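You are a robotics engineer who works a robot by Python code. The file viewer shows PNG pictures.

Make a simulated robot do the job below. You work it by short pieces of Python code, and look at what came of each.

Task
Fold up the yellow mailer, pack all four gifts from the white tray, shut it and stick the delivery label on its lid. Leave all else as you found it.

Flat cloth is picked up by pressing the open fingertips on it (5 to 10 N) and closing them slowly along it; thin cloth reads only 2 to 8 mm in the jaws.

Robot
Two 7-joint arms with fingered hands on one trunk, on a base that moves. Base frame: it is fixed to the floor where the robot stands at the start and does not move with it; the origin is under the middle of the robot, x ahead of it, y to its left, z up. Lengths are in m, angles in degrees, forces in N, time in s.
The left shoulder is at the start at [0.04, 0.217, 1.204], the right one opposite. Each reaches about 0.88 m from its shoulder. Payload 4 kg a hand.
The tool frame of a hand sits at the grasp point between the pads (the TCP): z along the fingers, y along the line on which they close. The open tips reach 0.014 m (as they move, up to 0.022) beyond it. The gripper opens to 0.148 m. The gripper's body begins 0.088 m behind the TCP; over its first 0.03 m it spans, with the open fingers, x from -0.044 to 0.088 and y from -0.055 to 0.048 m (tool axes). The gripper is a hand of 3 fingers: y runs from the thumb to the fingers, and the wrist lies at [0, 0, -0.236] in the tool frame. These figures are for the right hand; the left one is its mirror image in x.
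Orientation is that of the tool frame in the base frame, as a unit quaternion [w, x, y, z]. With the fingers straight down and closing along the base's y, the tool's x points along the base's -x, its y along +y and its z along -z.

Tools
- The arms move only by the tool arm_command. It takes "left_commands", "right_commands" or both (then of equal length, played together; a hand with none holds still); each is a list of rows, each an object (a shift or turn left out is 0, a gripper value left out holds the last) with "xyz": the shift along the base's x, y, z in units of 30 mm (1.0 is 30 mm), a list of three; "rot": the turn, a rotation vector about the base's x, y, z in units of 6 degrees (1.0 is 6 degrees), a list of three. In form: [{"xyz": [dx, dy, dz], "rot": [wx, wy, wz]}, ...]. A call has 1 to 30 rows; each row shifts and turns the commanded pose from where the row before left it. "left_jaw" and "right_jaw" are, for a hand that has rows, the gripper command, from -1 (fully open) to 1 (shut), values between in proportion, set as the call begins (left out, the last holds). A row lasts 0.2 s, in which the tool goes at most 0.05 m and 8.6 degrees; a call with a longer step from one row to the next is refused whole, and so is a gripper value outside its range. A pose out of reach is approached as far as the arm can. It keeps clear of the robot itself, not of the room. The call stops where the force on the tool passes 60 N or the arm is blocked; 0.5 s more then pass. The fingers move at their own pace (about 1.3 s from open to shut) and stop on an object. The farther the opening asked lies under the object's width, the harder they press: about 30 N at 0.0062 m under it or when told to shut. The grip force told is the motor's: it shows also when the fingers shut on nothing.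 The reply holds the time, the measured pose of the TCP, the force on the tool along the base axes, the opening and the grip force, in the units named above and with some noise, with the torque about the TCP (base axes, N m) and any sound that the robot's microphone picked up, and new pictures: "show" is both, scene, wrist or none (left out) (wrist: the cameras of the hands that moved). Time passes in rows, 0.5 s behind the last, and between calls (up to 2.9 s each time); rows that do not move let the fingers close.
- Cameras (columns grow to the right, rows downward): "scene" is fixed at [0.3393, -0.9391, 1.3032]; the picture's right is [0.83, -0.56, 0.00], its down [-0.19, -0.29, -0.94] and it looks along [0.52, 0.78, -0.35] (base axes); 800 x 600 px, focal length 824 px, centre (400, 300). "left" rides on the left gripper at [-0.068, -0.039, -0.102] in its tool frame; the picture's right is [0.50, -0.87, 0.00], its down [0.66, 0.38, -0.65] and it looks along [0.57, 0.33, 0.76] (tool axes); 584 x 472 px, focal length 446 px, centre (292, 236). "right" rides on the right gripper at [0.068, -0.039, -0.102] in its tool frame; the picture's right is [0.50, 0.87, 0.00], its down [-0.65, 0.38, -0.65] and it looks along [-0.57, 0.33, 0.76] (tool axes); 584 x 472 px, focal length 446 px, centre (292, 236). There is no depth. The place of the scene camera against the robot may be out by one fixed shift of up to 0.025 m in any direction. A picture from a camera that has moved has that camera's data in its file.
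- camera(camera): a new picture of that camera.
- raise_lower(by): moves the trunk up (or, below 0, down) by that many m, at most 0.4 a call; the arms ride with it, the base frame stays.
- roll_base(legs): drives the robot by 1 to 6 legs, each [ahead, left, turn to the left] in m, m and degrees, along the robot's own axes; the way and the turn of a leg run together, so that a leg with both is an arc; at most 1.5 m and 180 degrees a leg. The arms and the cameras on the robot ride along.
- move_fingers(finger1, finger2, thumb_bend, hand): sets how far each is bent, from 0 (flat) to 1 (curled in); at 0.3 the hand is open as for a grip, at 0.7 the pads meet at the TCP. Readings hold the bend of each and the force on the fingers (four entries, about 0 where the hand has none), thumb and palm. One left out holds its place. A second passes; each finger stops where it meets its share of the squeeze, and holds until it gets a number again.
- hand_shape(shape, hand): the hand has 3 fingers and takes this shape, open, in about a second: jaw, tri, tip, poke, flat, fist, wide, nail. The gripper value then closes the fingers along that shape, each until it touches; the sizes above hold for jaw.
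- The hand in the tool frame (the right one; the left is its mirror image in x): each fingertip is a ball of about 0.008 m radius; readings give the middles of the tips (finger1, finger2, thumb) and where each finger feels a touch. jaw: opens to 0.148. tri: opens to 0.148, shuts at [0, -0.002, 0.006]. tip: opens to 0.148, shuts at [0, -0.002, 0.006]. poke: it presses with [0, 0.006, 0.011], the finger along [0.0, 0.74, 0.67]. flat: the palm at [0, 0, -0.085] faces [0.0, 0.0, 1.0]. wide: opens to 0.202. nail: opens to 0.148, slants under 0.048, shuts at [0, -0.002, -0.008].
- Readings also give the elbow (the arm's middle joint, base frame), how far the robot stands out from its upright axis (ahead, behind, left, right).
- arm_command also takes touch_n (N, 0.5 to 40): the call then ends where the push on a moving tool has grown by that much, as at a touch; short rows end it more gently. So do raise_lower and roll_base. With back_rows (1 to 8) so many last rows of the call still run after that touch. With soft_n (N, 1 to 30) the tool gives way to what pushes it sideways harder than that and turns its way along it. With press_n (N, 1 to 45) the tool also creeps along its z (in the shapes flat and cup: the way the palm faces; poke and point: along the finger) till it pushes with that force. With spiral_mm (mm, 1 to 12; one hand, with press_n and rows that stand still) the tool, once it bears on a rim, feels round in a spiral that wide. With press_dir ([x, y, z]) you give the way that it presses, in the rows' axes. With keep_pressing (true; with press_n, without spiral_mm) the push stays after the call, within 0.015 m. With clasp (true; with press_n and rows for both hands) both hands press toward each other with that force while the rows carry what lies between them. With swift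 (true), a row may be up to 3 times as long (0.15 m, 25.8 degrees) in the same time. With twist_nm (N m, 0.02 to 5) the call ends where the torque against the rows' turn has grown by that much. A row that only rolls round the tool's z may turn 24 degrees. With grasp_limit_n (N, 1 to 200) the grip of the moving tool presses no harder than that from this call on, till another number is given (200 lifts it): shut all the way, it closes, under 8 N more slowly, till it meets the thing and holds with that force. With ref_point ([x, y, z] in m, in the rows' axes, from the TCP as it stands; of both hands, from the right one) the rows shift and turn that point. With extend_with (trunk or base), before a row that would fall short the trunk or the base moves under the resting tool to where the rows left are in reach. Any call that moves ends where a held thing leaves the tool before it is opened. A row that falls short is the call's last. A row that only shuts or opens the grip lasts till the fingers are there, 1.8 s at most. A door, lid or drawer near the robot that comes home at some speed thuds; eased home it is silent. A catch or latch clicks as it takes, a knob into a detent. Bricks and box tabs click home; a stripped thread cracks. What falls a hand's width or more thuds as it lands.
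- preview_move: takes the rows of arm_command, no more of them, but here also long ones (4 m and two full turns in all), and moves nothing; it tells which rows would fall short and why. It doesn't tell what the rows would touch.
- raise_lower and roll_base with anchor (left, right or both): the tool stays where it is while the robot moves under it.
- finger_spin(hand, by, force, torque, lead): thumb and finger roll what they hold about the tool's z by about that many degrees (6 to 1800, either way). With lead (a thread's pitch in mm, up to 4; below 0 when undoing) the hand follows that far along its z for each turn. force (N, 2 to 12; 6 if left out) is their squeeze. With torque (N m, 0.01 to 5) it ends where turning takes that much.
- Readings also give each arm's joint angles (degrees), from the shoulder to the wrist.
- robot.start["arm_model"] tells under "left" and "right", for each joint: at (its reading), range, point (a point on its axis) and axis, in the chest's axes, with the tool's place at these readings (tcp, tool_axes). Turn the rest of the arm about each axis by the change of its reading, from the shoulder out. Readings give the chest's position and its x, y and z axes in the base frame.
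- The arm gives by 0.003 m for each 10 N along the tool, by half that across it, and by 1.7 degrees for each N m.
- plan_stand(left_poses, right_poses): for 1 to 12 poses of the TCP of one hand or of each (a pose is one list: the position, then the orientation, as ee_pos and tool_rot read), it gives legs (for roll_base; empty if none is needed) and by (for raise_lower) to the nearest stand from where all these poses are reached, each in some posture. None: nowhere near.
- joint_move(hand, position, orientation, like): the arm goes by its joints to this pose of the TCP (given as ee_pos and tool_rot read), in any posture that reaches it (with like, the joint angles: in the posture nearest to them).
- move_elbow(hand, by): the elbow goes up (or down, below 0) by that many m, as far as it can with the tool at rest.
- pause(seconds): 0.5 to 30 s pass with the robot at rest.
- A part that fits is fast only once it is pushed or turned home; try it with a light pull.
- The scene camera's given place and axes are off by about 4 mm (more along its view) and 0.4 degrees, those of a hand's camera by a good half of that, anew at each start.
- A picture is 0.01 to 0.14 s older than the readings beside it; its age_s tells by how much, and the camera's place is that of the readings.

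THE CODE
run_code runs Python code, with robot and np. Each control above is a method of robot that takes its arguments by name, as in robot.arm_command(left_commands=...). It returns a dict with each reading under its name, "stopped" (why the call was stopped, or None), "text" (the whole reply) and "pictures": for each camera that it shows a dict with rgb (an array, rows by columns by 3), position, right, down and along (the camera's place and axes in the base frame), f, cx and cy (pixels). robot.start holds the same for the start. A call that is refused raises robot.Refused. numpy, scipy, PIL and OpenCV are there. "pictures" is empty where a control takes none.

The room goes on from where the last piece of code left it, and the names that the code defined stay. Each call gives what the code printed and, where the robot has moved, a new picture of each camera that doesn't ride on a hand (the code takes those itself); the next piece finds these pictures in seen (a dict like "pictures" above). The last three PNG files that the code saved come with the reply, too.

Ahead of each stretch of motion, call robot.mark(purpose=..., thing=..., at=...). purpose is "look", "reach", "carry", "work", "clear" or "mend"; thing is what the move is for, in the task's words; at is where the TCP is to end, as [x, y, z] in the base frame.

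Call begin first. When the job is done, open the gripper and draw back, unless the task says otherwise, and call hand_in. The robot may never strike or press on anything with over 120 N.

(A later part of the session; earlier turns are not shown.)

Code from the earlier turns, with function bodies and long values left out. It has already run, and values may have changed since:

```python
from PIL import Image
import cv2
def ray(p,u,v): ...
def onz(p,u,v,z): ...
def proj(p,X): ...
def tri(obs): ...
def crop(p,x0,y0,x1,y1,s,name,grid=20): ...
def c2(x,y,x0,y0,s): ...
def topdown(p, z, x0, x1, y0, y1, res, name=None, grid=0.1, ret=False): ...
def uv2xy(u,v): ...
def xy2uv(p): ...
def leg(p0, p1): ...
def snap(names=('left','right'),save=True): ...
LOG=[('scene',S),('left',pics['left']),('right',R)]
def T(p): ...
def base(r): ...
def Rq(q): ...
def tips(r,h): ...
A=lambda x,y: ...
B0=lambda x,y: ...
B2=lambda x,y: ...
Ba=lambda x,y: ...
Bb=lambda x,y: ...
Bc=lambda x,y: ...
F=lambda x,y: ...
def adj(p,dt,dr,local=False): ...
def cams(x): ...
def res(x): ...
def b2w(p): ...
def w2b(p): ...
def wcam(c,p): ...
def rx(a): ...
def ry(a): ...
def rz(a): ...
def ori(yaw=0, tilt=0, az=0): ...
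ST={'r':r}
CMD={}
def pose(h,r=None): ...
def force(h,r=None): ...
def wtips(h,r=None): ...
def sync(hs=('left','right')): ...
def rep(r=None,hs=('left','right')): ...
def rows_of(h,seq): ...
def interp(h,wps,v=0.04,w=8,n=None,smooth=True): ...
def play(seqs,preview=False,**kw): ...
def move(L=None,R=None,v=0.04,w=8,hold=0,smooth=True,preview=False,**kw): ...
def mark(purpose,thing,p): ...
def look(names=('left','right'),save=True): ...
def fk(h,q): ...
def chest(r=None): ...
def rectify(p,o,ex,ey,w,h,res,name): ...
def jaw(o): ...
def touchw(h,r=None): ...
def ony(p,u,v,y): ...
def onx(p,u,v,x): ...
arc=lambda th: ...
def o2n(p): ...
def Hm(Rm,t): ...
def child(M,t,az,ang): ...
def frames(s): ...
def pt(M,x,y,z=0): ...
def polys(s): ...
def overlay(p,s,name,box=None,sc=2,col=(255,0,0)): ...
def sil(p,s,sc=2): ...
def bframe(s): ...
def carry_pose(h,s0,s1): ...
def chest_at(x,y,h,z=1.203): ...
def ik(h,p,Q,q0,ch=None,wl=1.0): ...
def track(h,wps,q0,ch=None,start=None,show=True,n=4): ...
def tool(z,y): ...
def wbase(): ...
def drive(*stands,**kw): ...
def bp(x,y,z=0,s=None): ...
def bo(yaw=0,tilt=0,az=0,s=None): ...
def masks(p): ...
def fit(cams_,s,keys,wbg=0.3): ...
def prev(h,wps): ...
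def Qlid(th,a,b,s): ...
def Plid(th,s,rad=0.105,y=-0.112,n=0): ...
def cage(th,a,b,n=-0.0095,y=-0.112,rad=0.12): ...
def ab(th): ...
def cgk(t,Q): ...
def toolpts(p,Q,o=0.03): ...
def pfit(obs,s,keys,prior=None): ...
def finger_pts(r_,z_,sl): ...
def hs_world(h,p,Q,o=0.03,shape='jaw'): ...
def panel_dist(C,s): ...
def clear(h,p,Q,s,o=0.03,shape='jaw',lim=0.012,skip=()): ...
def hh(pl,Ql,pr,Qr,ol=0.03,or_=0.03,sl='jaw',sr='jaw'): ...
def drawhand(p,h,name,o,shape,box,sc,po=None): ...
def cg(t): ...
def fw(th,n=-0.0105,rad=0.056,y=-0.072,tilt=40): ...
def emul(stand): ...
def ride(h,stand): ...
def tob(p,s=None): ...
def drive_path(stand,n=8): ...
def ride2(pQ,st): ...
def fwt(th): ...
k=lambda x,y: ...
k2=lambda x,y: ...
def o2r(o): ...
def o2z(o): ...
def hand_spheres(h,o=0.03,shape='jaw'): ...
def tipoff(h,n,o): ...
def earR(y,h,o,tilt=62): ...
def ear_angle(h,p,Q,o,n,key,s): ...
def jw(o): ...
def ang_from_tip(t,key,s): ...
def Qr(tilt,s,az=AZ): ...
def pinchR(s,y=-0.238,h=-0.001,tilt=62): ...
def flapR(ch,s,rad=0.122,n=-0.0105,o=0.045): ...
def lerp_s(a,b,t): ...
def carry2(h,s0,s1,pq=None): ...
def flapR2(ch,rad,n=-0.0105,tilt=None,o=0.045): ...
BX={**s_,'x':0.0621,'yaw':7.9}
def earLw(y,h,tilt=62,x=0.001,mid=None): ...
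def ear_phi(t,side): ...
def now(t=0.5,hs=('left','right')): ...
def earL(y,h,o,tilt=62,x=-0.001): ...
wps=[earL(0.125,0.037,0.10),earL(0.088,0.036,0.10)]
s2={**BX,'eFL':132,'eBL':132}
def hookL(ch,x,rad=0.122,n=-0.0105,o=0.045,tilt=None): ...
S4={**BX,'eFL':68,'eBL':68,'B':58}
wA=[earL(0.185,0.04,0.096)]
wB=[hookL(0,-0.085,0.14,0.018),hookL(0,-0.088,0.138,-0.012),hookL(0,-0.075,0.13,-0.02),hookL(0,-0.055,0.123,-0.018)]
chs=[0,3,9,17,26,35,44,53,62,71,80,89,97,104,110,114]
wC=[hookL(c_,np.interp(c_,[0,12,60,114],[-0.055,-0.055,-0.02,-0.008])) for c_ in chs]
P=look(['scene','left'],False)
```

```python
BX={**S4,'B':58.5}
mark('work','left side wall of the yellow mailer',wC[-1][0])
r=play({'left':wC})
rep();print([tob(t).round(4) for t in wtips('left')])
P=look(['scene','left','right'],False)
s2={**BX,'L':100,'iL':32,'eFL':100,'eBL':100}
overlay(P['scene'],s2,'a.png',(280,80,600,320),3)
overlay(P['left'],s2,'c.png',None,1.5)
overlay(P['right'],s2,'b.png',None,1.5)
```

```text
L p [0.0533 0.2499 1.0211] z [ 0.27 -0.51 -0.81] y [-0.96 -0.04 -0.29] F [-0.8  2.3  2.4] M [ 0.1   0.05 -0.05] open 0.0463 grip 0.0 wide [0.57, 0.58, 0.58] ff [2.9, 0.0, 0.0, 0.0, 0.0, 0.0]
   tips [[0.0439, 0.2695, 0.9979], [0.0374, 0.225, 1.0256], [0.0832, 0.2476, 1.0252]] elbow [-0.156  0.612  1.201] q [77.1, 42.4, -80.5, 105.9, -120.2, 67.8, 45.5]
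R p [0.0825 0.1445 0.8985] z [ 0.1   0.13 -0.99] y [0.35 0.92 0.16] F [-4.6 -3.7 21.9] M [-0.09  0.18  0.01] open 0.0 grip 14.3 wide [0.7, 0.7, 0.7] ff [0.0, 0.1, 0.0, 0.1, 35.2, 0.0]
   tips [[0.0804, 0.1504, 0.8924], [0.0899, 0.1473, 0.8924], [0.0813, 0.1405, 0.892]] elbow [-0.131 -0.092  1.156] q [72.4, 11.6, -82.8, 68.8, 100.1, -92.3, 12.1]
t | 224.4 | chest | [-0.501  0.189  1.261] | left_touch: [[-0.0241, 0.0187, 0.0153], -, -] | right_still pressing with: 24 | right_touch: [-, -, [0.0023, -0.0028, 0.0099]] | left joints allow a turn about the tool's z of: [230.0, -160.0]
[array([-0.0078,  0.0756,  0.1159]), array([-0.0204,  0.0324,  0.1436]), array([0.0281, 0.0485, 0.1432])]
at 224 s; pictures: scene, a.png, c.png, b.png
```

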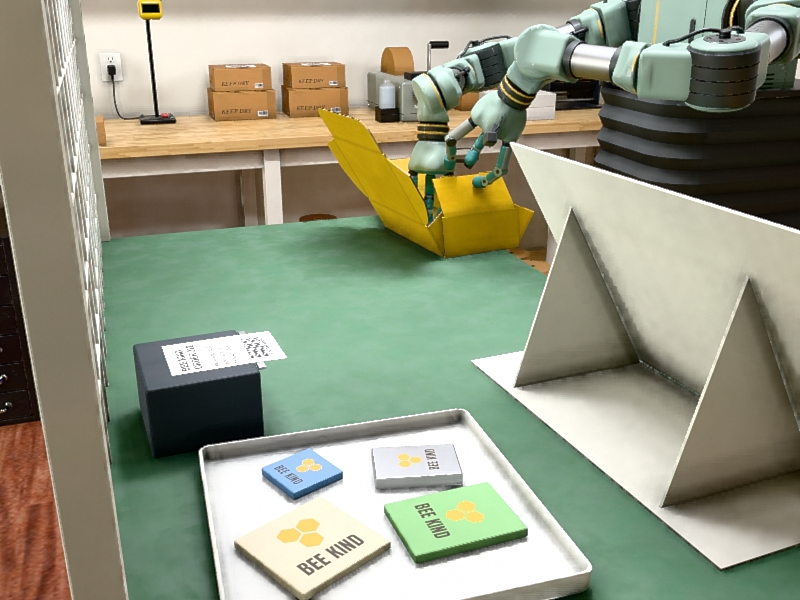

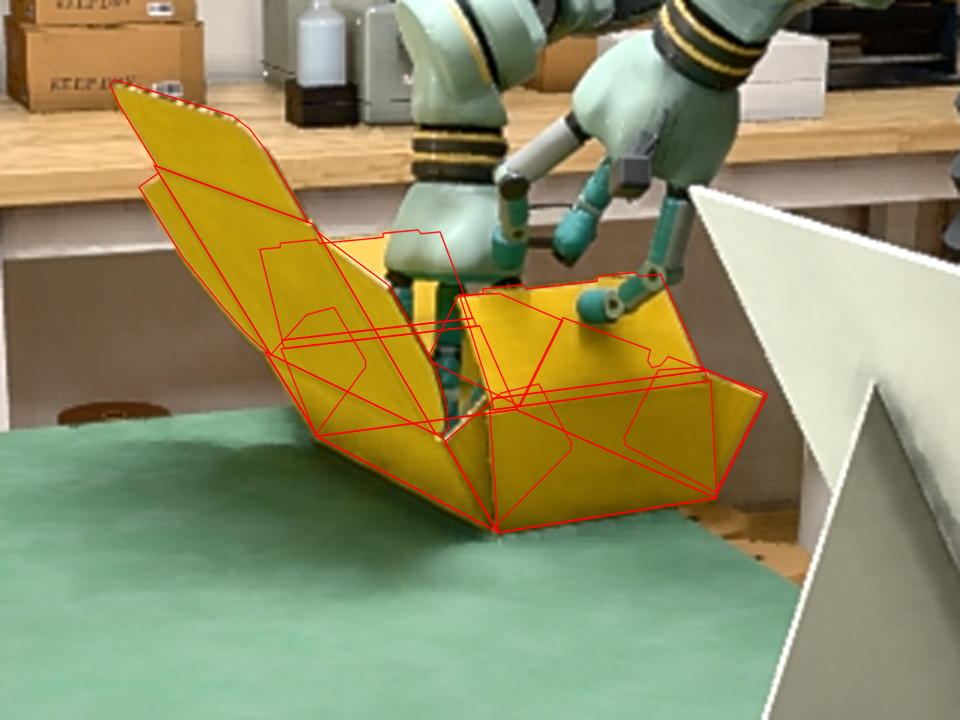

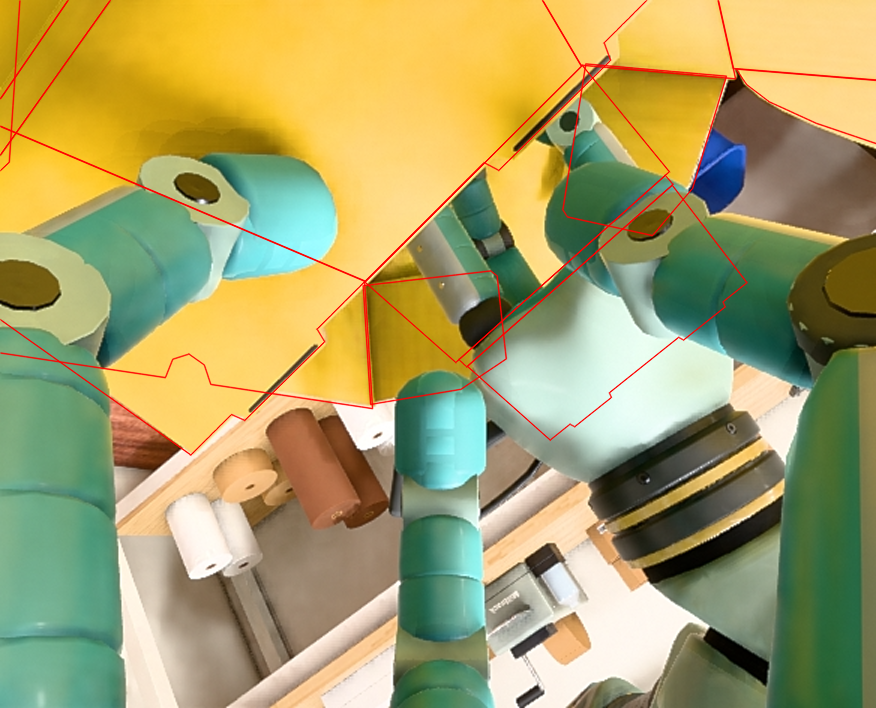

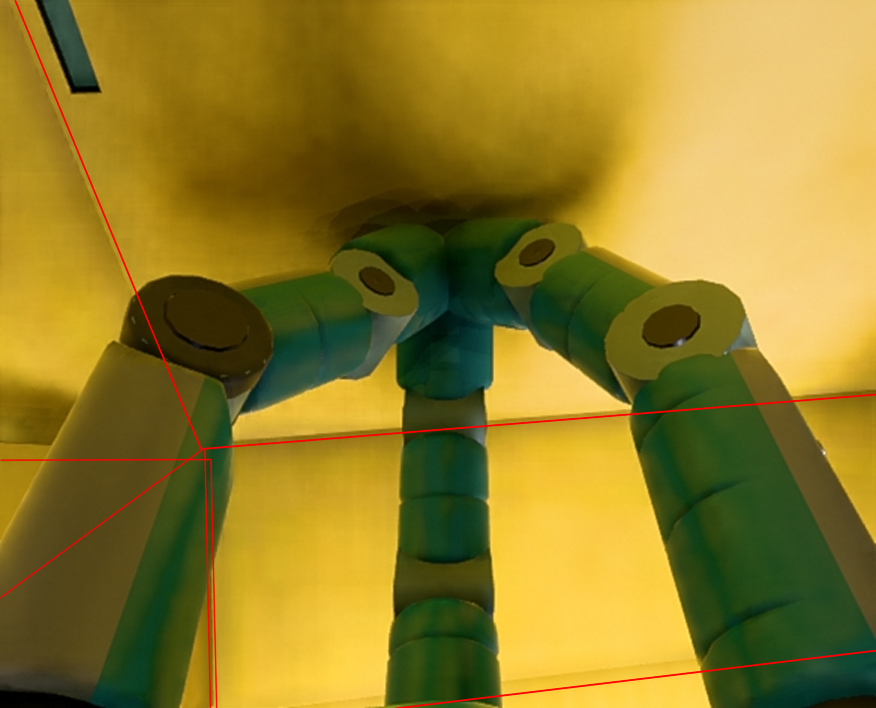

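```python
print([(i,c_) for i,(c_,p) in enumerate(LOG)][-24:])
sc_=[p for c_,p in LOG if c_=='scene']
ims=[cv2.resize(p['rgb'][140:290,440:590],None,fx=4,fy=4,interpolation=cv2.INTER_CUBIC) for p in (sc_[-7],sc_[-6])]
Image.fromarray(np.hstack(ims)).save('a.png')
# right hand seen wide in older pictures
ls=[(i,c_,p) for i,(c_,p) in enumerate(LOG) if c_=='scene'][-18:-10]
ims=[cv2.resize(p['rgb'][100:260,330:490],None,fx=2,fy=2,interpolation=cv2.INTER_CUBIC) for i,c_,p in ls]
Image.fromarray(np.vstack([np.hstack(ims[:4]),np.hstack(ims[4:])])).save('b.png');print([i for i,_,_ in ls])
```

```text
[(89, 'left'), (90, 'right'), (91, 'scene'), (92, 'left'), (93, 'right'), (94, 'scene'), (95, 'left'), (96, 'right'), (97, 'scene'), (98, 'left'), (99, 'right'), (100, 'scene'), (101, 'left'), (102, 'scene'), (103, 'left'), (104, 'scene'), (105, 'left'), (106, 'scene'), (107, 'left'), (108, 'scene'), (109, 'left'), (110, 'scene'), (111, 'left'), (112, 'right')]
[69, 72, 74, 76, 78, 80, 82, 84]
at 224 s; pictures: a.png, b.png
```

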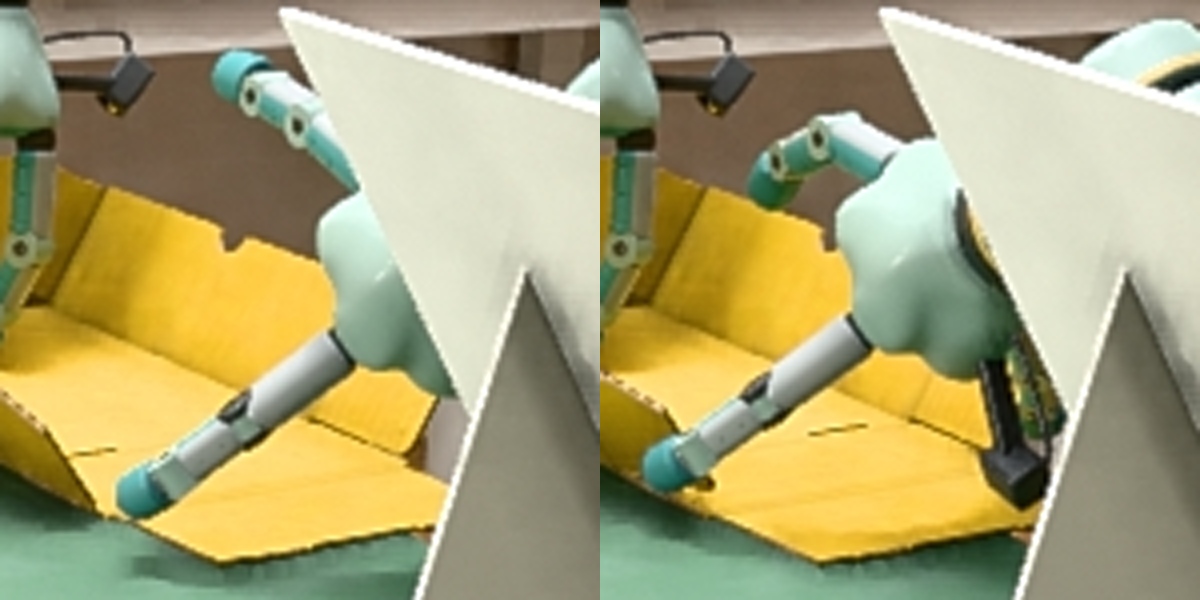

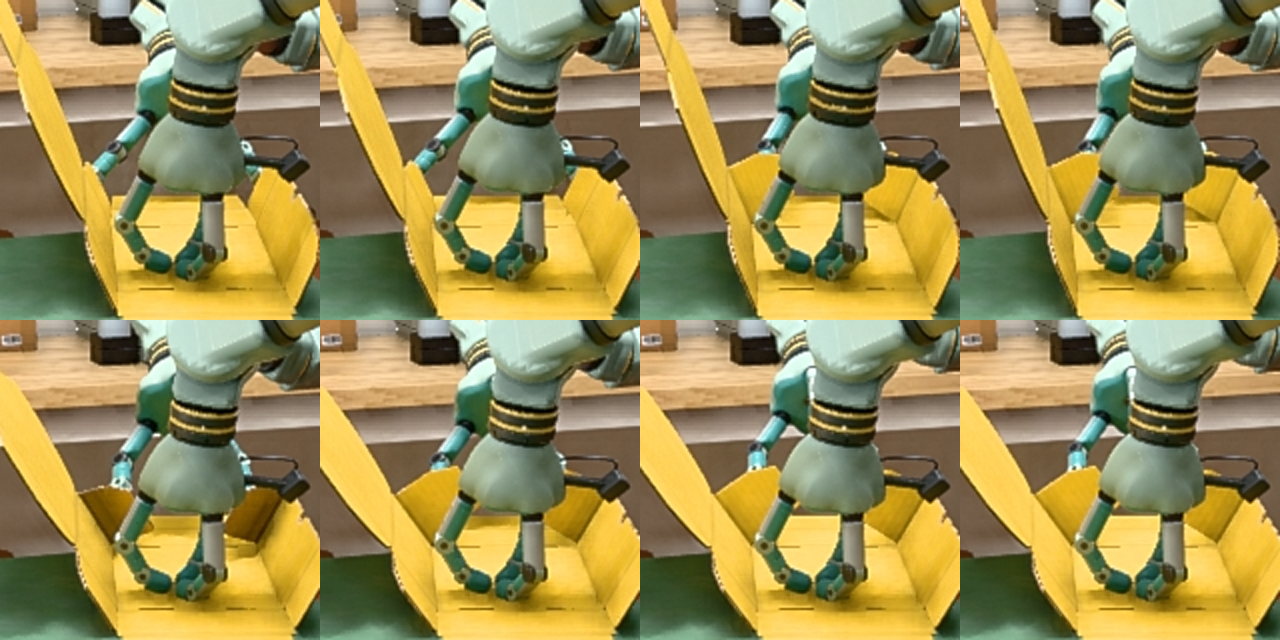

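```python
def inplane(cam,uv,p,Q,az,off):
    e=np.array([np.cos(np.radians(az)),np.sin(np.radians(az)),0]);nrm=Q@np.array([-e[1],e[0],0])
    o=cam['position'];d=cam['along']+(uv[0]-cam['cx'])/cam['f']*cam['right']+(uv[1]-cam['cy'])/cam['f']*cam['down']
    sg=np.sign((o-p)@nrm);t=((p+sg*off*nrm-o)@nrm)/(d@nrm);l=(o+t*d-p)@Q;return np.array([l@e,l[2]]).round(4)
cam=wcam('scene',LOG[97][1]);p=np.array([0.032,0.3848,0.9483]);Q=rz(8.97)@ori(120,62,270)
print([inplane(cam,uv,p,Q,30,off) for uv,off in(((498.6,157.9),0),((502.1,163.4),0.009),((513.6,171.4),0.01))])
cam=wcam('scene',LOG[100][1]);p=np.array([0.0458,0.3422,0.9442]);Q=rz(7.9)@ori(120,62,270)
print([inplane(cam,uv,p,Q,30,off) for uv,off in(((482.6,185.8),0),((484.1,180.1),0.009),((494.6,174.6),0.01))])
# from the hand camera (left), tool frame
cam={'position':np.array([-0.068,-0.039,-0.102]),'right':np.array([0.5,-0.866,0]),'down':np.array([0.656,0.379,-0.652]),'along':np.array([0.565,0.326,0.758]),'f':446,'cx':292,'cy':236}
for nm,pts_ in (('o=.0458',[((198/1.5,191/1.5),0.009),((35/1.5,287/1.5),0.01)]),('o=.096',[((50/1.5,135/1.5),0.009)])):
    print(nm,[inplane(cam,uv,np.zeros(3),np.eye(3),150,off) for uv,off in pts_])
for o in (0.0458,0.096,0.17,0.195): 
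    r_=o2r(o);print(o,np.round(finger_pts(r_,o2z(o),np.interp(r_,[0.008,0.0286,0.05,0.082,0.111],[56,42,25,-3,-32])),4).tolist())
```

```text
[array([ 0.1095, -0.0073]), array([ 0.095 , -0.0256]), array([ 0.0735, -0.0517])]
[array([0.0623, 0.0059]), array([ 0.0663, -0.0162]), array([ 0.0649, -0.0512])]
o=.0458 [array([ 0.0471, -0.0098]), array([ 0.0562, -0.0426])]
o=.096 [array([ 0.0669, -0.0128])]
0.0458 [[0.0311, 0.006], [0.0446, -0.0101], [0.0542, -0.0427], [0.033, -0.088]]
0.096 [[0.0557, 0.006], [0.0629, -0.0137], [0.0626, -0.0477], [0.033, -0.088]]
0.17 [[0.0938, 0.0011], [0.0884, -0.0192], [0.0644, -0.0491], [0.033, -0.088]]
0.195 [[0.1072, -0.0089], [0.0973, -0.0274], [0.0694, -0.0537], [0.033, -0.088]]
at 224 s; pictures: none, as the robot has not moved
```

```python
def o2r(o): return float(np.interp(o,[0,0.0305,0.04,0.0458,0.06,0.085,0.096,0.1235,0.148,0.202],[0.008,0.0235,0.0285,0.031,0.0376,0.05,0.0565,0.07,0.082,0.1085]))
def o2z(o): return float(np.interp(o,[0,0.148,0.175,0.202],[0.006,0.006,0.0,-0.0105]))
def hand_spheres(h,o=0.03,shape='jaw'):
    os_=o if isinstance(o,(list,tuple)) else [o]*3;S_=[];N=[]
    for n,az,o in zip(('f1','f2','th'),(30,150,270) if h=='right' else (150,30,270),os_):
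        r_=o2r(o)
        if shape=='nail' and r_<0.06: z_=np.interp(r_,[0.0208,0.0376,0.06],[-0.0077,-0.001,0.006]);sl=np.interp(r_,[0.008,0.0208,0.0376,0.06],[80,72,30,15])
        else: z_=o2z(o);sl=np.interp(r_,[0.008,0.031,0.056,0.082,0.1085],[56,45,28,0,-37])
        e=np.array([np.cos(np.radians(az)),np.sin(np.radians(az)),0]);q=[e*a+[0,0,b] for a,b in finger_pts(r_,z_,sl)]
        for j,(a,b,m) in enumerate(zip(q,q[1:],(6,5,5))):
            for t in np.arange(m)/m: S_.append([*(a+(b-a)*t),0.008 if j==0 else 0.009]);N.append(n+('tip' if j==0 and t==0 else str(j)))
        S_.append([*(e*0.033+[0,0,-0.107]),0.021]);N.append('palm')
    S_+=[[0,0,-0.122,0.037],[0,0,-0.16,0.03],[0,0,-0.19,0.032],[0,0,-0.236,0.055]];N+=['palm','neck','neck','wrist']
    sg=1 if h=='right' else -1
    S_+=[[sg*0.072,-0.042,-0.108,0.017],[sg*0.05,-0.03,-0.115,0.01]];N+=['cam','cam']
    return np.array(S_),N
def finger_pts(r_,z_,sl):
    t=np.array([r_,z_]);d=t+0.022*np.array([np.sin(np.radians(sl)),-np.cos(np.radians(sl))]);b=np.array([0.033,-0.088])
    v=d-b;L_=np.linalg.norm(v);a=np.arccos(np.clip((0.052**2+L_**2-0.034**2)/(2*0.052*L_),-1,1));u=v/L_
    k_=b+0.052*(np.cos(a)*u+np.sin(a)*np.array([u[1],-u[0]]))
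    return t,d,k_,b
def clampL(y,h,tilt=85,o=0.202,x=0.0):
    Q=bo(0,tilt,270);return bp(x,y,h)-Q@(tipoff('left','f1',o)+tipoff('left','f2',o))/2,Q
def wall_min(p,Q,o=0.202):
    C,R_,N=hs_world('left',p,Q,o,'wide');out=[]
    for w,e in(('F','eFL'),('B','eBL')):
        ok=None
        for th in np.arange(95,54,-0.5):
            d=panel_dist(C[:32],{**BX,w:th,e:80});m=np.minimum(d[w],d[e])-R_[:32]
            if m.min()<0: break
            ok=th
        out.append(ok)
    return out
for y,h in((0.125,0.011),(0.12,0.011),(0.117,0.011),(0.114,0.011),(0.116,0.025),(0.114,0.04),(0.112,0.05),(0.108,0.05),(0.104,0.05)):
    print(y,h,wall_min(*clampL(y,h)))
S5={**BX,'L':43,'iL':12}
for a in((0.15,0.12,50),(0.14,0.07,52),(0.133,0.035,56),(0.127,0.016,66),(0.122,0.012,76),(0.12,0.012,85)):
    p,Q=clampL(*a);print(a,clear('left',p,Q,S5,0.202,'wide'),hh(p,Q,*pose('right'),0.202,0))
p,Q=clampL(0.11,0.05);print(hh(p,Q,*pose('right'),0.202,0),clear('right',*pose('right'),{**BX,'F':90,'B':90,'eFR':70,'eBR':70},0.0,lim=0.03))
```

```text
0.125 0.011 [np.float64(54.5), np.float64(54.5)]
0.12 0.011 [np.float64(54.5), np.float64(54.5)]
0.117 0.011 [np.float64(54.5), np.float64(54.5)]
0.114 0.011 [np.float64(62.0), np.float64(62.0)]
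0.116 0.025 [np.float64(71.0), np.float64(71.0)]
0.114 0.04 [np.float64(79.0), np.float64(79.0)]
0.112 0.05 [np.float64(82.5), np.float64(82.5)]
0.108 0.05 [np.float64(86.0), np.float64(86.0)]
0.104 0.05 [np.float64(89.5), np.float64(89.5)]
(0.15, 0.12, 50)  thtip-wrist:65
(0.14, 0.07, 52) eBL-f1tip:9 eFL-f2tip:10 eBL-f10:10 eFL-f20:11 thtip-wrist:69
(0.133, 0.035, 56) iL-palm:-0 eBL-f1tip:9 eFL-f2tip:9 eBL-f10:9 eFL-f20:10 L-f11:10 L-f21:10 eBL-f11:11 F-f2tip:11 B-f1tip:11 L-f10:11 L-f20:11 eFL-f21:11 eBL-f12:11 sL-f11:12 sL-f21:12 thtip-palm:65
(0.127, 0.016, 66) iL-palm:-32 L-f11:-3 L-f21:-3 iL-f12:-2 iL-f22:-2 L-f12:-1 L-f22:-1 sL-f12:-0 sL-f22:-0 L-f10:3 L-f20:3 sL-f11:3 sL-f21:3 B-f1tip:7 eBL-f1tip:7 F-f2tip:7 eFL-f2tip:7 eBL-f10:8 B-f10:8 iL-f11:8 iL-f21:8 F-f20:8 eFL-f20:8 iL-neck:9 L-f1tip:12 L-f2tip:12 eBL-f11:12 thtip-palm:79
(0.122, 0.012, 76) iL-palm:-23 sL-f12:-9 sL-f22:-9 L-f12:-9 L-f22:-9 iL-f12:-9 iL-f22:-9 L-f11:-8 L-f21:-8 L-f10:2 L-f20:2 iL-cam:2 B-f1tip:4 B-f10:4 F-f2tip:4 F-f20:5 eBL-f1tip:5 eBL-f10:5 eFL-f20:5 eFL-f2tip:5 sL-f11:7 sL-f21:7 eBL-f11:10 eFL-f21:11 L-f1tip:12 L-f2tip:12 thtip-palm:101
(0.12, 0.012, 85) iL-palm:-19 L-f11:-9 L-f21:-9 L-f12:-6 L-f22:-6 iL-cam:-6 sL-f12:-3 sL-f22:-3 iL-f12:-1 iL-f22:-1 L-f10:2 L-f20:2 B-f1tip:3 B-f10:3 F-f2tip:3 F-f20:3 eBL-f10:3 eBL-f1tip:3 eFL-f20:4 eFL-f2tip:4 sL-f11:9 sL-f21:9 eBL-f11:10 eFL-f21:11 thtip-palm:124
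thtip-wrist:119 base-thtip:1 base-th0:3 base-f1tip:3 base-f2tip:4 table-thtip:4 base-f10:5 table-th0:5 table-f1tip:5 table-f2tip:6 base-f20:6 base-th1:9 base-f11:15 B-f22:15 base-f21:17 B-f21:17 lid-f22:18 lid-palm:20 lid-f21:23 F-cam:28
at 224 s; pictures: none, as the robot has not moved
```

```python
wE=[hookL(100,-0.008,0.124,tilt=36),hookL(84,-0.008,0.128,tilt=36),hookL(68,-0.008,0.136,tilt=36),hookL(61,-0.008,0.158,tilt=36)]
wF=[(bp(0,0.165,0.185),bo(40,42,280)),clampL(0.145,0.1,50),clampL(0.136,0.05,53),clampL(0.129,0.024,60),clampL(0.123,0.013,73),clampL(0.1185,0.012,84)]
cm=dict(CMD);CMD['left']=wE[-1]
sq=interp('left',wF,0.025)
for i,(p,Q) in enumerate(sq):
    o=min(0.202,0.045+0.031*(i+0.5));print(i,tob(p).round(3),clear('left',p,Q,S5,o,'wide',lim=0.006),hh(p,Q,*pose('right'),o,0))
CMD.update(cm)
prev('left',wE+wF+[clampL(0.108,0.05)])
_=track('left',wE+wF+[clampL(0.108,0.05)],ST['r']['left_joint angles'])
```

```text
0 [0.001 0.18  0.159]  f2tip-palm:164
1 [0.001 0.177 0.164]  f2tip-palm:158
2 [0.001 0.174 0.169]  f2tip-palm:157
3 [0.    0.171 0.175]  f2tip-palm:162
4 [0.    0.168 0.18 ]  thtip-wrist:158
5 [-0.     0.163  0.184]  thtip-wrist:144
6 [-0.     0.15   0.173]  thtip-wrist:123
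7 [-0.     0.137  0.163] iL-f1tip:-0 iL-f10:3 thtip-wrist:103
8 [-0.     0.124  0.152]  thtip-wrist:85
9 [0.    0.111 0.142]  thtip-wrist:70
10 [0.    0.101 0.127]  thtip-wrist:63
11 [0.    0.097 0.102]  thtip-wrist:70
12 [0.    0.094 0.078] iL-palm:2 thtip-palm:67
13 [0.    0.094 0.065] iL-palm:-24 L-f11:0 L-f21:0 iL-f12:3 iL-f22:3 L-f12:4 L-f22:4 sL-f12:4 sL-f22:4 sL-f11:4 sL-f21:4 L-f10:4 L-f20:4 thtip-palm:76
14 [0.    0.097 0.062] iL-palm:-31 iL-f12:-8 iL-f22:-8 L-f11:-6 L-f21:-6 L-f12:-5 L-f22:-5 sL-f12:-5 sL-f22:-5 L-f10:2 L-f20:2 B-f1tip:4 sL-f11:5 sL-f21:5 F-f2tip:5 eBL-f1tip:5 B-f10:5 eBL-f10:5 F-f20:5 eFL-f2tip:5 eFL-f20:6 thtip-palm:92
15 [0.    0.1   0.064] iL-palm:-16 L-f11:-9 L-f12:-9 L-f21:-9 L-f22:-9 sL-f22:-8 sL-f12:-8 iL-f12:-6 iL-f22:-6 iL-cam:-5 L-f10:2 L-f20:2 B-f1tip:3 B-f10:3 F-f2tip:3 F-f20:3 eBL-f10:3 eBL-f1tip:4 eFL-f20:4 eFL-f2tip:4 thtip-palm:111
16 [0.    0.102 0.065] iL-palm:-17 L-f11:-9 L-f21:-9 L-f12:-8 L-f22:-8 iL-cam:-7 sL-f22:-5 sL-f12:-5 iL-f22:-3 iL-f12:-3 B-f10:2 B-f1tip:2 F-f20:2 L-f10:2 L-f20:2 eBL-f10:2 F-f2tip:2 eFL-f20:3 eBL-f1tip:3 eFL-f2tip:3 thtip-palm:120
every row is in reach
left fingertips at the last pose, as now bent (base frame): [[1.18, 0.146, 0.969], [1.233, 0.139, 0.969], [1.208, 0.147, 1.014]]
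l [0.05  0.279 1.029] err 0.0 q [  79.   46.  -82.  106. -116.   66.   44.] elb [-0.17  0.63  1.21] wr [-0.02  0.4   1.22]
l [0.046 0.314 1.031] err 0.0 q [  80.   51.  -83.  108. -114.   64.   42.] elb [-0.19  0.66  1.22] wr [-0.02  0.43  1.22]
l [0.041 0.351 1.027] err 0.0 q [  79.   56.  -84.  109. -111.   63.   40.] elb [-0.22  0.68  1.22] wr [-0.03  0.47  1.22]
l [0.038 0.376 1.038] err 0.0 q [  81.   60.  -84.  109. -108.   63.   37.] elb [-0.23  0.69  1.23] wr [-0.04  0.49  1.23]
l [0.039 0.359 1.067] err 0.0 q [ 81.  58. -81. 102. -91.  65. -20.] elb [-0.22  0.69  1.23] wr [-0.01  0.51  1.24]
l [0.048 0.297 1.017] err 0.0 q [ 70.  50. -77.  93. -82.  60. -67.] elb [-0.19  0.65  1.18] wr [0.02 0.48 1.17]
l [0.049 0.29  0.969] err 0.0 q [ 63.  48. -75.  89. -79.  56. -74.] elb [-0.2   0.64  1.15] wr [0.02 0.48 1.11]
l [0.049 0.288 0.948] err 0.0 q [ 55.  46. -69.  84. -71.  55. -86.] elb [-0.21  0.64  1.12] wr [0.02 0.49 1.07]
l [0.049 0.292 0.944] err 0.0 q [  45.   44.  -59.   76.  -60.   60. -105.] elb [-0.23  0.63  1.07] wr [0.02 0.52 1.01]
l [0.048 0.297 0.947] err 0.0 q [  39.   40.  -51.   69.  -53.   69. -119.] elb [-0.24  0.61  1.05] wr [0.02 0.53 0.97]
l [0.049 0.288 0.985] err 0.0 q [  40.   41.  -50.   75.  -54.   66. -112.] elb [-0.24  0.62  1.05] wr [0.02 0.52 1.01]
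at 224 s; pictures: scene
```

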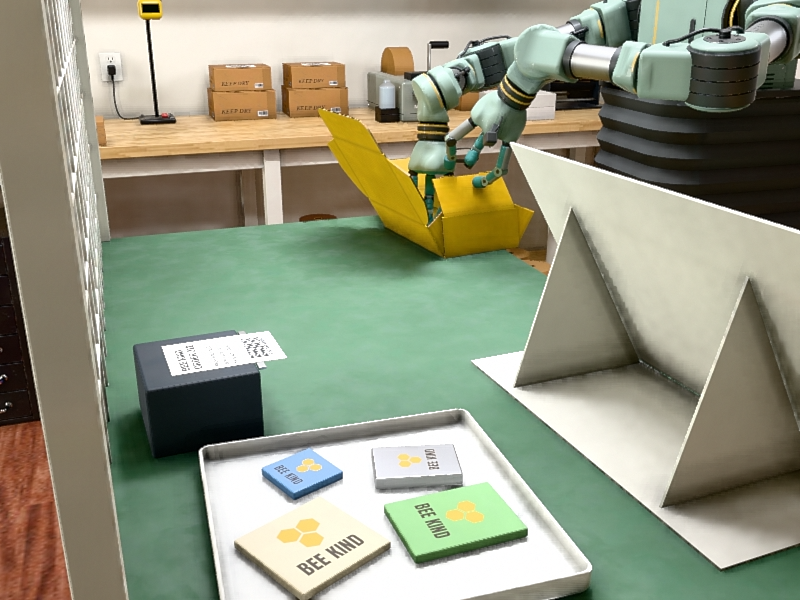

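```python
mark('clear','left side wall of the yellow mailer',wE[-1][0])
r=move(L=wE,v=0.025)
wF=[(bp(0,0.16,0.19),bo(35,42,280)),clampL(0.142,0.118,48),clampL(0.136,0.05,53),clampL(0.129,0.024,60),clampL(0.123,0.013,73),clampL(0.1195,0.012,84)]
mark('reach','front and back walls of the yellow mailer',wF[-1][0])
r=move(L=wF,v=0.025,left_jaw=-1)
rep();print([tob(t).round(4) for t in wtips('left')])
P=look(['scene','left'],False)
S5={**BX,'L':22,'iL':10}
overlay(P['scene'],S5,'a.png',(280,80,600,320),3)
overlay(P['left'],S5,'c.png',None,1.5)
```

```text
L p [0.0462 0.2982 0.9466] z [ 0.13 -0.99 -0.11] y [-0.01  0.11 -0.99] F [-0.2 -1.1  0. ] M [ 0.1   0.01 -0.02] open 0.1993 grip 0.1 wide [0.04, 0.07, 0.0] ff [0.0, 0.0, 0.0, 0.0, 0.0, 0.3]
   tips [[0.1394, 0.3293, 0.8931], [-0.0489, 0.3026, 0.894], [0.047, 0.2994, 1.0557]] elbow [-0.241  0.612  1.048] q [39.0, 41.3, -52.2, 70.6, -52.2, 68.3, -119.5]
R p [0.0826 0.1446 0.8985] z [ 0.1   0.14 -0.99] y [0.35 0.92 0.16] F [-5.  -3.4 23.2] M [-0.06  0.18  0.  ] open 0.0 grip 14.9 wide [0.7, 0.7, 0.7] ff [0.0, 0.0, 0.1, 0.0, 35.1, 0.0]
   tips [[0.0805, 0.1505, 0.8924], [0.09, 0.1474, 0.8924], [0.0814, 0.1405, 0.892]] elbow [-0.132 -0.094  1.157] q [72.3, 11.5, -82.8, 68.8, 100.1, -92.2, 12.0]
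t | 230.5 | chest | [-0.501  0.189  1.262] | right_still pressing with: 24 | right_touch: [-, -, [0.0026, -0.0027, 0.0105]] | left joints allow a turn about the tool's z of: [60.0, -340.0]
[array([0.0949, 0.1217, 0.0111]), array([-0.0953,  0.1212,  0.012 ]), array([-0.0007,  0.1048,  0.1737])]
at 231 s; pictures: scene, a.png, c.png
```

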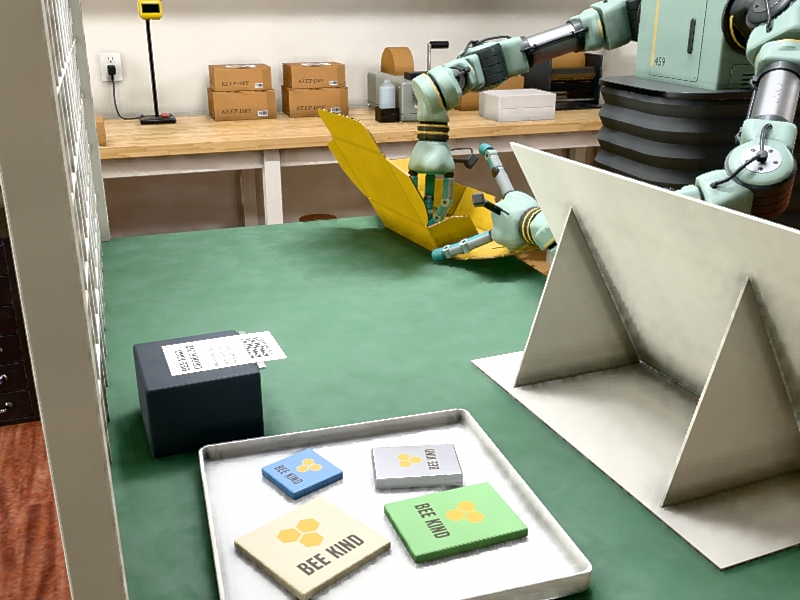

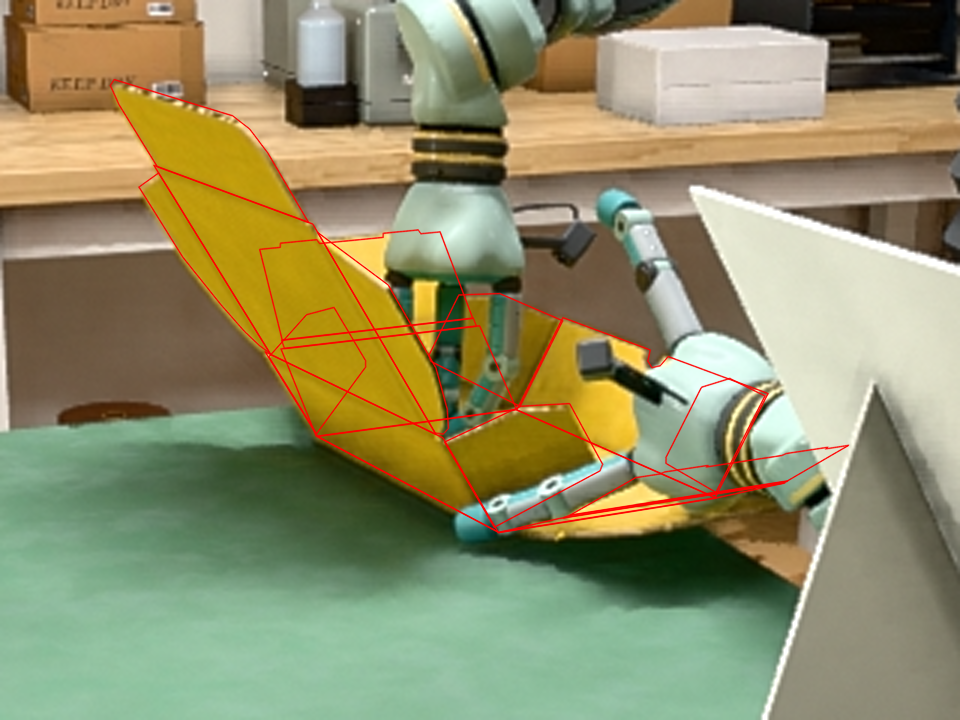

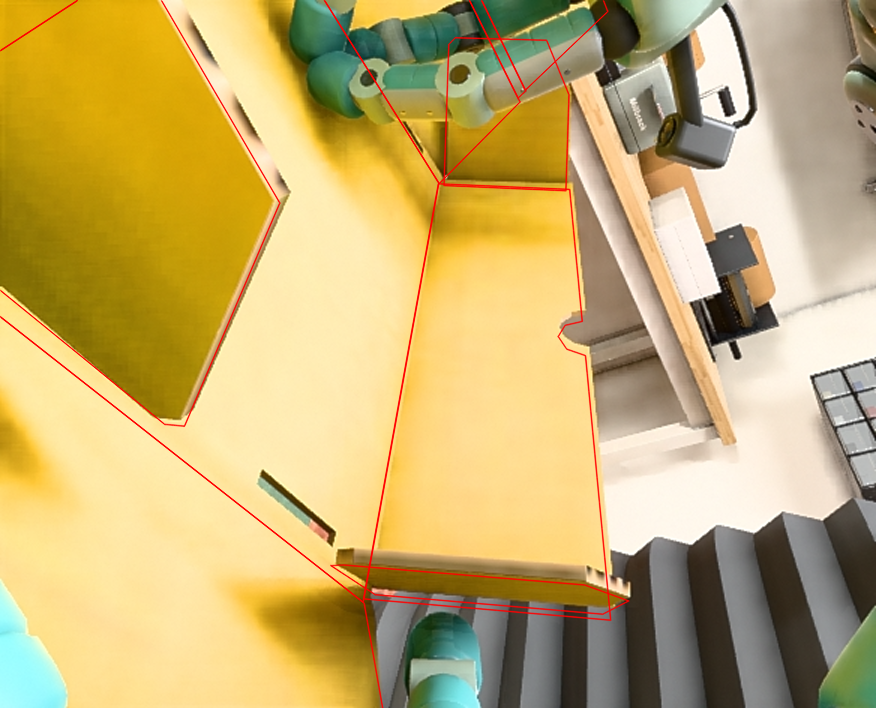

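```python
wG=[clampL(0.1135,0.0125,85),clampL(0.112,0.025,85),clampL(0.109,0.05,85)]
mark('work','front and back walls of the yellow mailer',wG[-1][0])
r=move(L=wG,v=0.006,touch_n=14)
rep();print([tob(t).round(4) for t in wtips('left')])
P=look(['scene','left'],False)
S5={**BX,'L':22,'iL':10,'F':83,'B':83,'R':25}
overlay(P['scene'],S5,'a.png',(280,60,600,300),3)
overlay(P['left'],S5,'c.png',None,1.5)
```

```text
L p [0.0485 0.2889 0.9851] z [ 0.13 -0.99 -0.09] y [-0.01  0.09 -1.  ] F [ 0.4  0.5 -1. ] M [ 0.05 -0.02 -0.03] open 0.2004 grip 0.0 wide [0.03, 0.03, 0.0] ff [0.5, 1.1, 0.1, 0.0, 0.0, 0.1]
   tips [[0.1423, 0.3182, 0.9314], [-0.0503, 0.2932, 0.9308], [0.0492, 0.2924, 1.0942]] elbow [-0.24   0.619  1.057] q [40.5, 42.8, -51.3, 76.4, -51.6, 64.7, -113.2]
R p [0.0827 0.1447 0.8985] z [ 0.1   0.14 -0.99] y [0.35 0.92 0.16] F [-4.2 -1.7 22.4] M [-0.02  0.17  0.03] open 0.0 grip 15.0 wide [0.7, 0.7, 0.7] ff [0.0, 0.0, 0.0, 0.0, 34.9, 0.0]
   tips [[0.0806, 0.1506, 0.8924], [0.0901, 0.1475, 0.8924], [0.0815, 0.1406, 0.892]] elbow [-0.132 -0.094  1.157] q [72.4, 11.5, -82.8, 68.8, 100.1, -92.3, 12.1]
t | 233.0 | chest | [-0.5    0.189  1.262] | left_touch: [[-0.0879, 0.0514, -0.0123], [0.0887, 0.0533, -0.0129], -] | right_still pressing with: 24 | right_touch: [-, -, [0.001, -0.0036, 0.0096]] | left joints allow a turn about the tool's z of: [60.0, -340.0]
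[array([0.0963, 0.1104, 0.0494]), array([-0.0979,  0.112 ,  0.0488]), array([0.0005, 0.0976, 0.2122])]
at 233 s; pictures: scene, a.png, c.png
```

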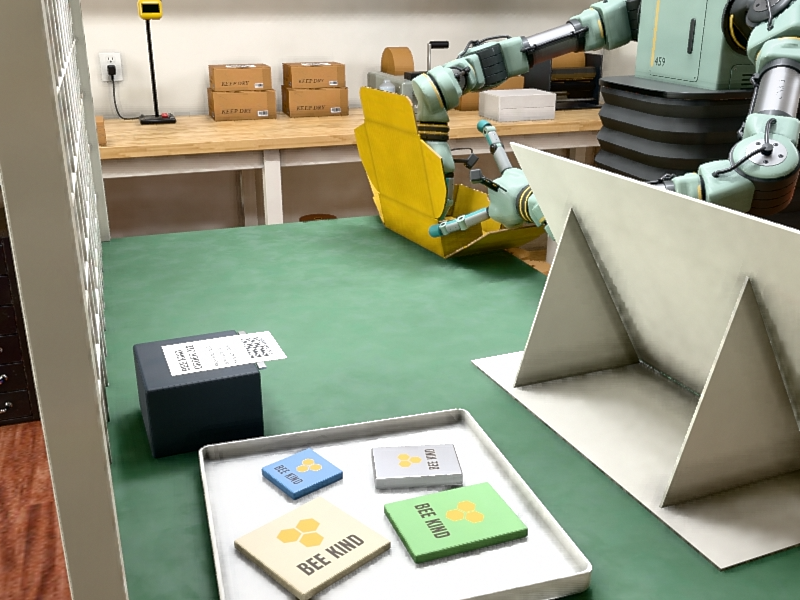

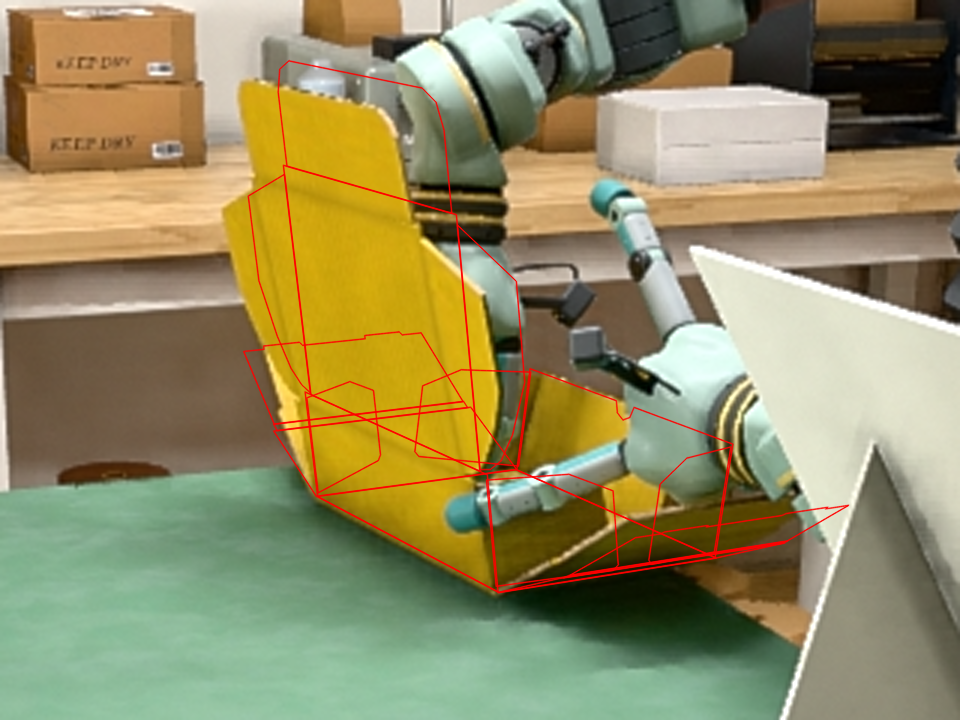

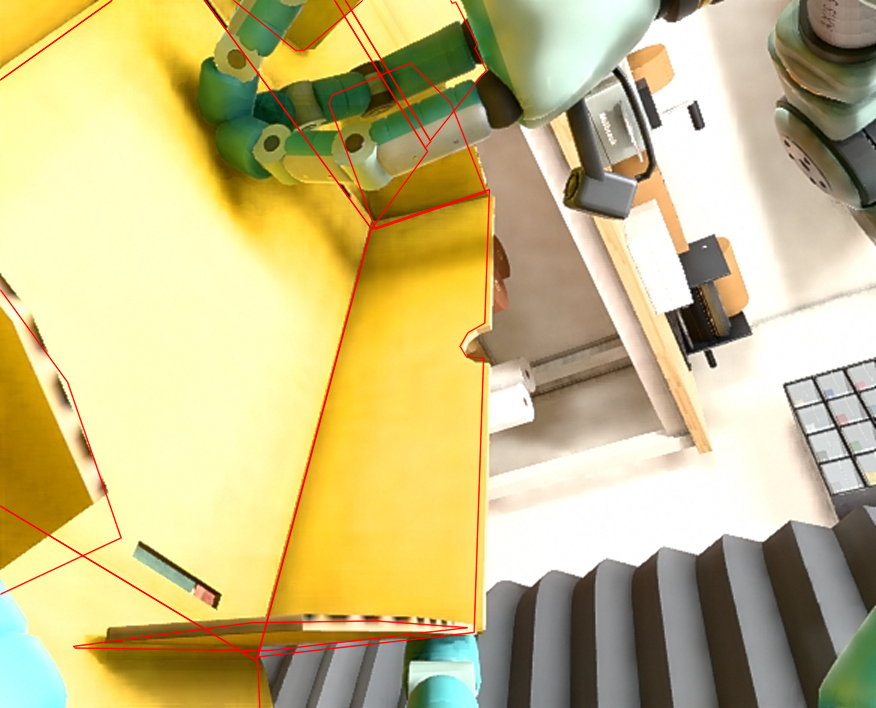

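```python
mark('work','front and back walls of the yellow mailer',pose('left')[0])
ST['r']=robot.move_fingers(finger1=0.18,finger2=0.18,hand='left')
rep(hs=('left',));print([tob(t).round(4) for t in wtips('left')])
now(1.0);print([tob(t).round(4) for t in wtips('left')])
P=look(['scene','left','right'],False)
S5={**BX,'L':35,'iL':10,'F':89,'B':89,'R':30,'eFL':80,'eBL':80,'eFR':80,'eBR':80}
overlay(P['scene'],S5,'a.png',(280,60,600,300),3)
overlay(P['left'],S5,'c.png',None,1.5)
overlay(P['right'],S5,'b.png',None,1.5)
```

```text
L p [0.049  0.2908 0.9835] z [ 0.14 -0.99 -0.09] y [-0.02  0.09 -1.  ] F [ 0.9  6.8 -0.8] M [0.31 0.02 0.06] open 0.1675 grip 4.3 fingers [0.13, 0.1, 0.0] ff [5.0, 3.2, 0.0, 0.1, 0.0, 0.0]
   tips [[0.1348, 0.3128, 0.9321], [-0.0428, 0.2894, 0.9326], [0.0497, 0.2934, 1.0926]] elbow [-0.241  0.623  1.062] q [40.6, 43.1, -51.5, 76.6, -51.9, 64.2, -112.7]
t | 234.3 | chest | [-0.5    0.19   1.263] | left_mean force: [-1.49, -4.59, -0.08] | left_touch: [[-0.0793, 0.0486, -0.0092], [0.0817, 0.0491, -0.0106], -] | right_mean force: [5.77, 3.14, 23.36] | right_still pressing with: 24 | right_touch: [-, -, [0.0019, -0.0028, 0.0099]]
[array([0.0881, 0.106 , 0.0501]), array([-0.091 ,  0.1073,  0.0506]), array([0.0012, 0.0985, 0.2106])]
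L p [0.0487 0.2904 0.9836] z [ 0.14 -0.99 -0.09] y [-0.01  0.09 -1.  ] F [ 0.4  7.4 -0.5] M [0.3  0.04 0.01] open 0.1673 grip 3.7 fingers [0.13, 0.11, 0.0] ff [4.9, 3.4, 0.0, 0.0, 0.1, 0.1]
   tips [[0.1334, 0.313, 0.9333], [-0.0423, 0.2892, 0.9318], [0.0491, 0.2929, 1.0927]] elbow [-0.241  0.623  1.06 ] q [40.4, 43.2, -51.4, 76.9, -51.8, 63.8, -112.6]
R p [0.0831 0.1447 0.8985] z [ 0.1   0.13 -0.99] y [0.35 0.92 0.16] F [-4.8 -4.3 23.4] M [-0.07  0.18  0.01] open 0.0 grip 14.9 wide [0.7, 0.7, 0.7] ff [0.0, 0.1, 0.0, 0.1, 36.1, 0.0]
   tips [[0.081, 0.1506, 0.8924], [0.0905, 0.1475, 0.8924], [0.0819, 0.1406, 0.892]] elbow [-0.13  -0.097  1.157] q [72.4, 11.6, -82.8, 68.9, 100.1, -92.3, 12.0]
t | 235.4 | chest | [-0.5    0.19   1.263] | left_mean force: [-2.01, -6.82, -0.15] | left_touch: [[-0.0802, 0.0488, -0.0085], [0.0813, 0.0488, -0.0112], -] | right_mean force: [5.64, 3.25, 23.53] | right_still pressing with: 24 | right_touch: [-, -, [0.0016, -0.0032, 0.0098]]
[array([0.0867, 0.1064, 0.0513]), array([-0.0906,  0.1069,  0.0498]), array([0.0004, 0.0981, 0.2107])]
at 235 s; pictures: scene, a.png, c.png, b.png
```

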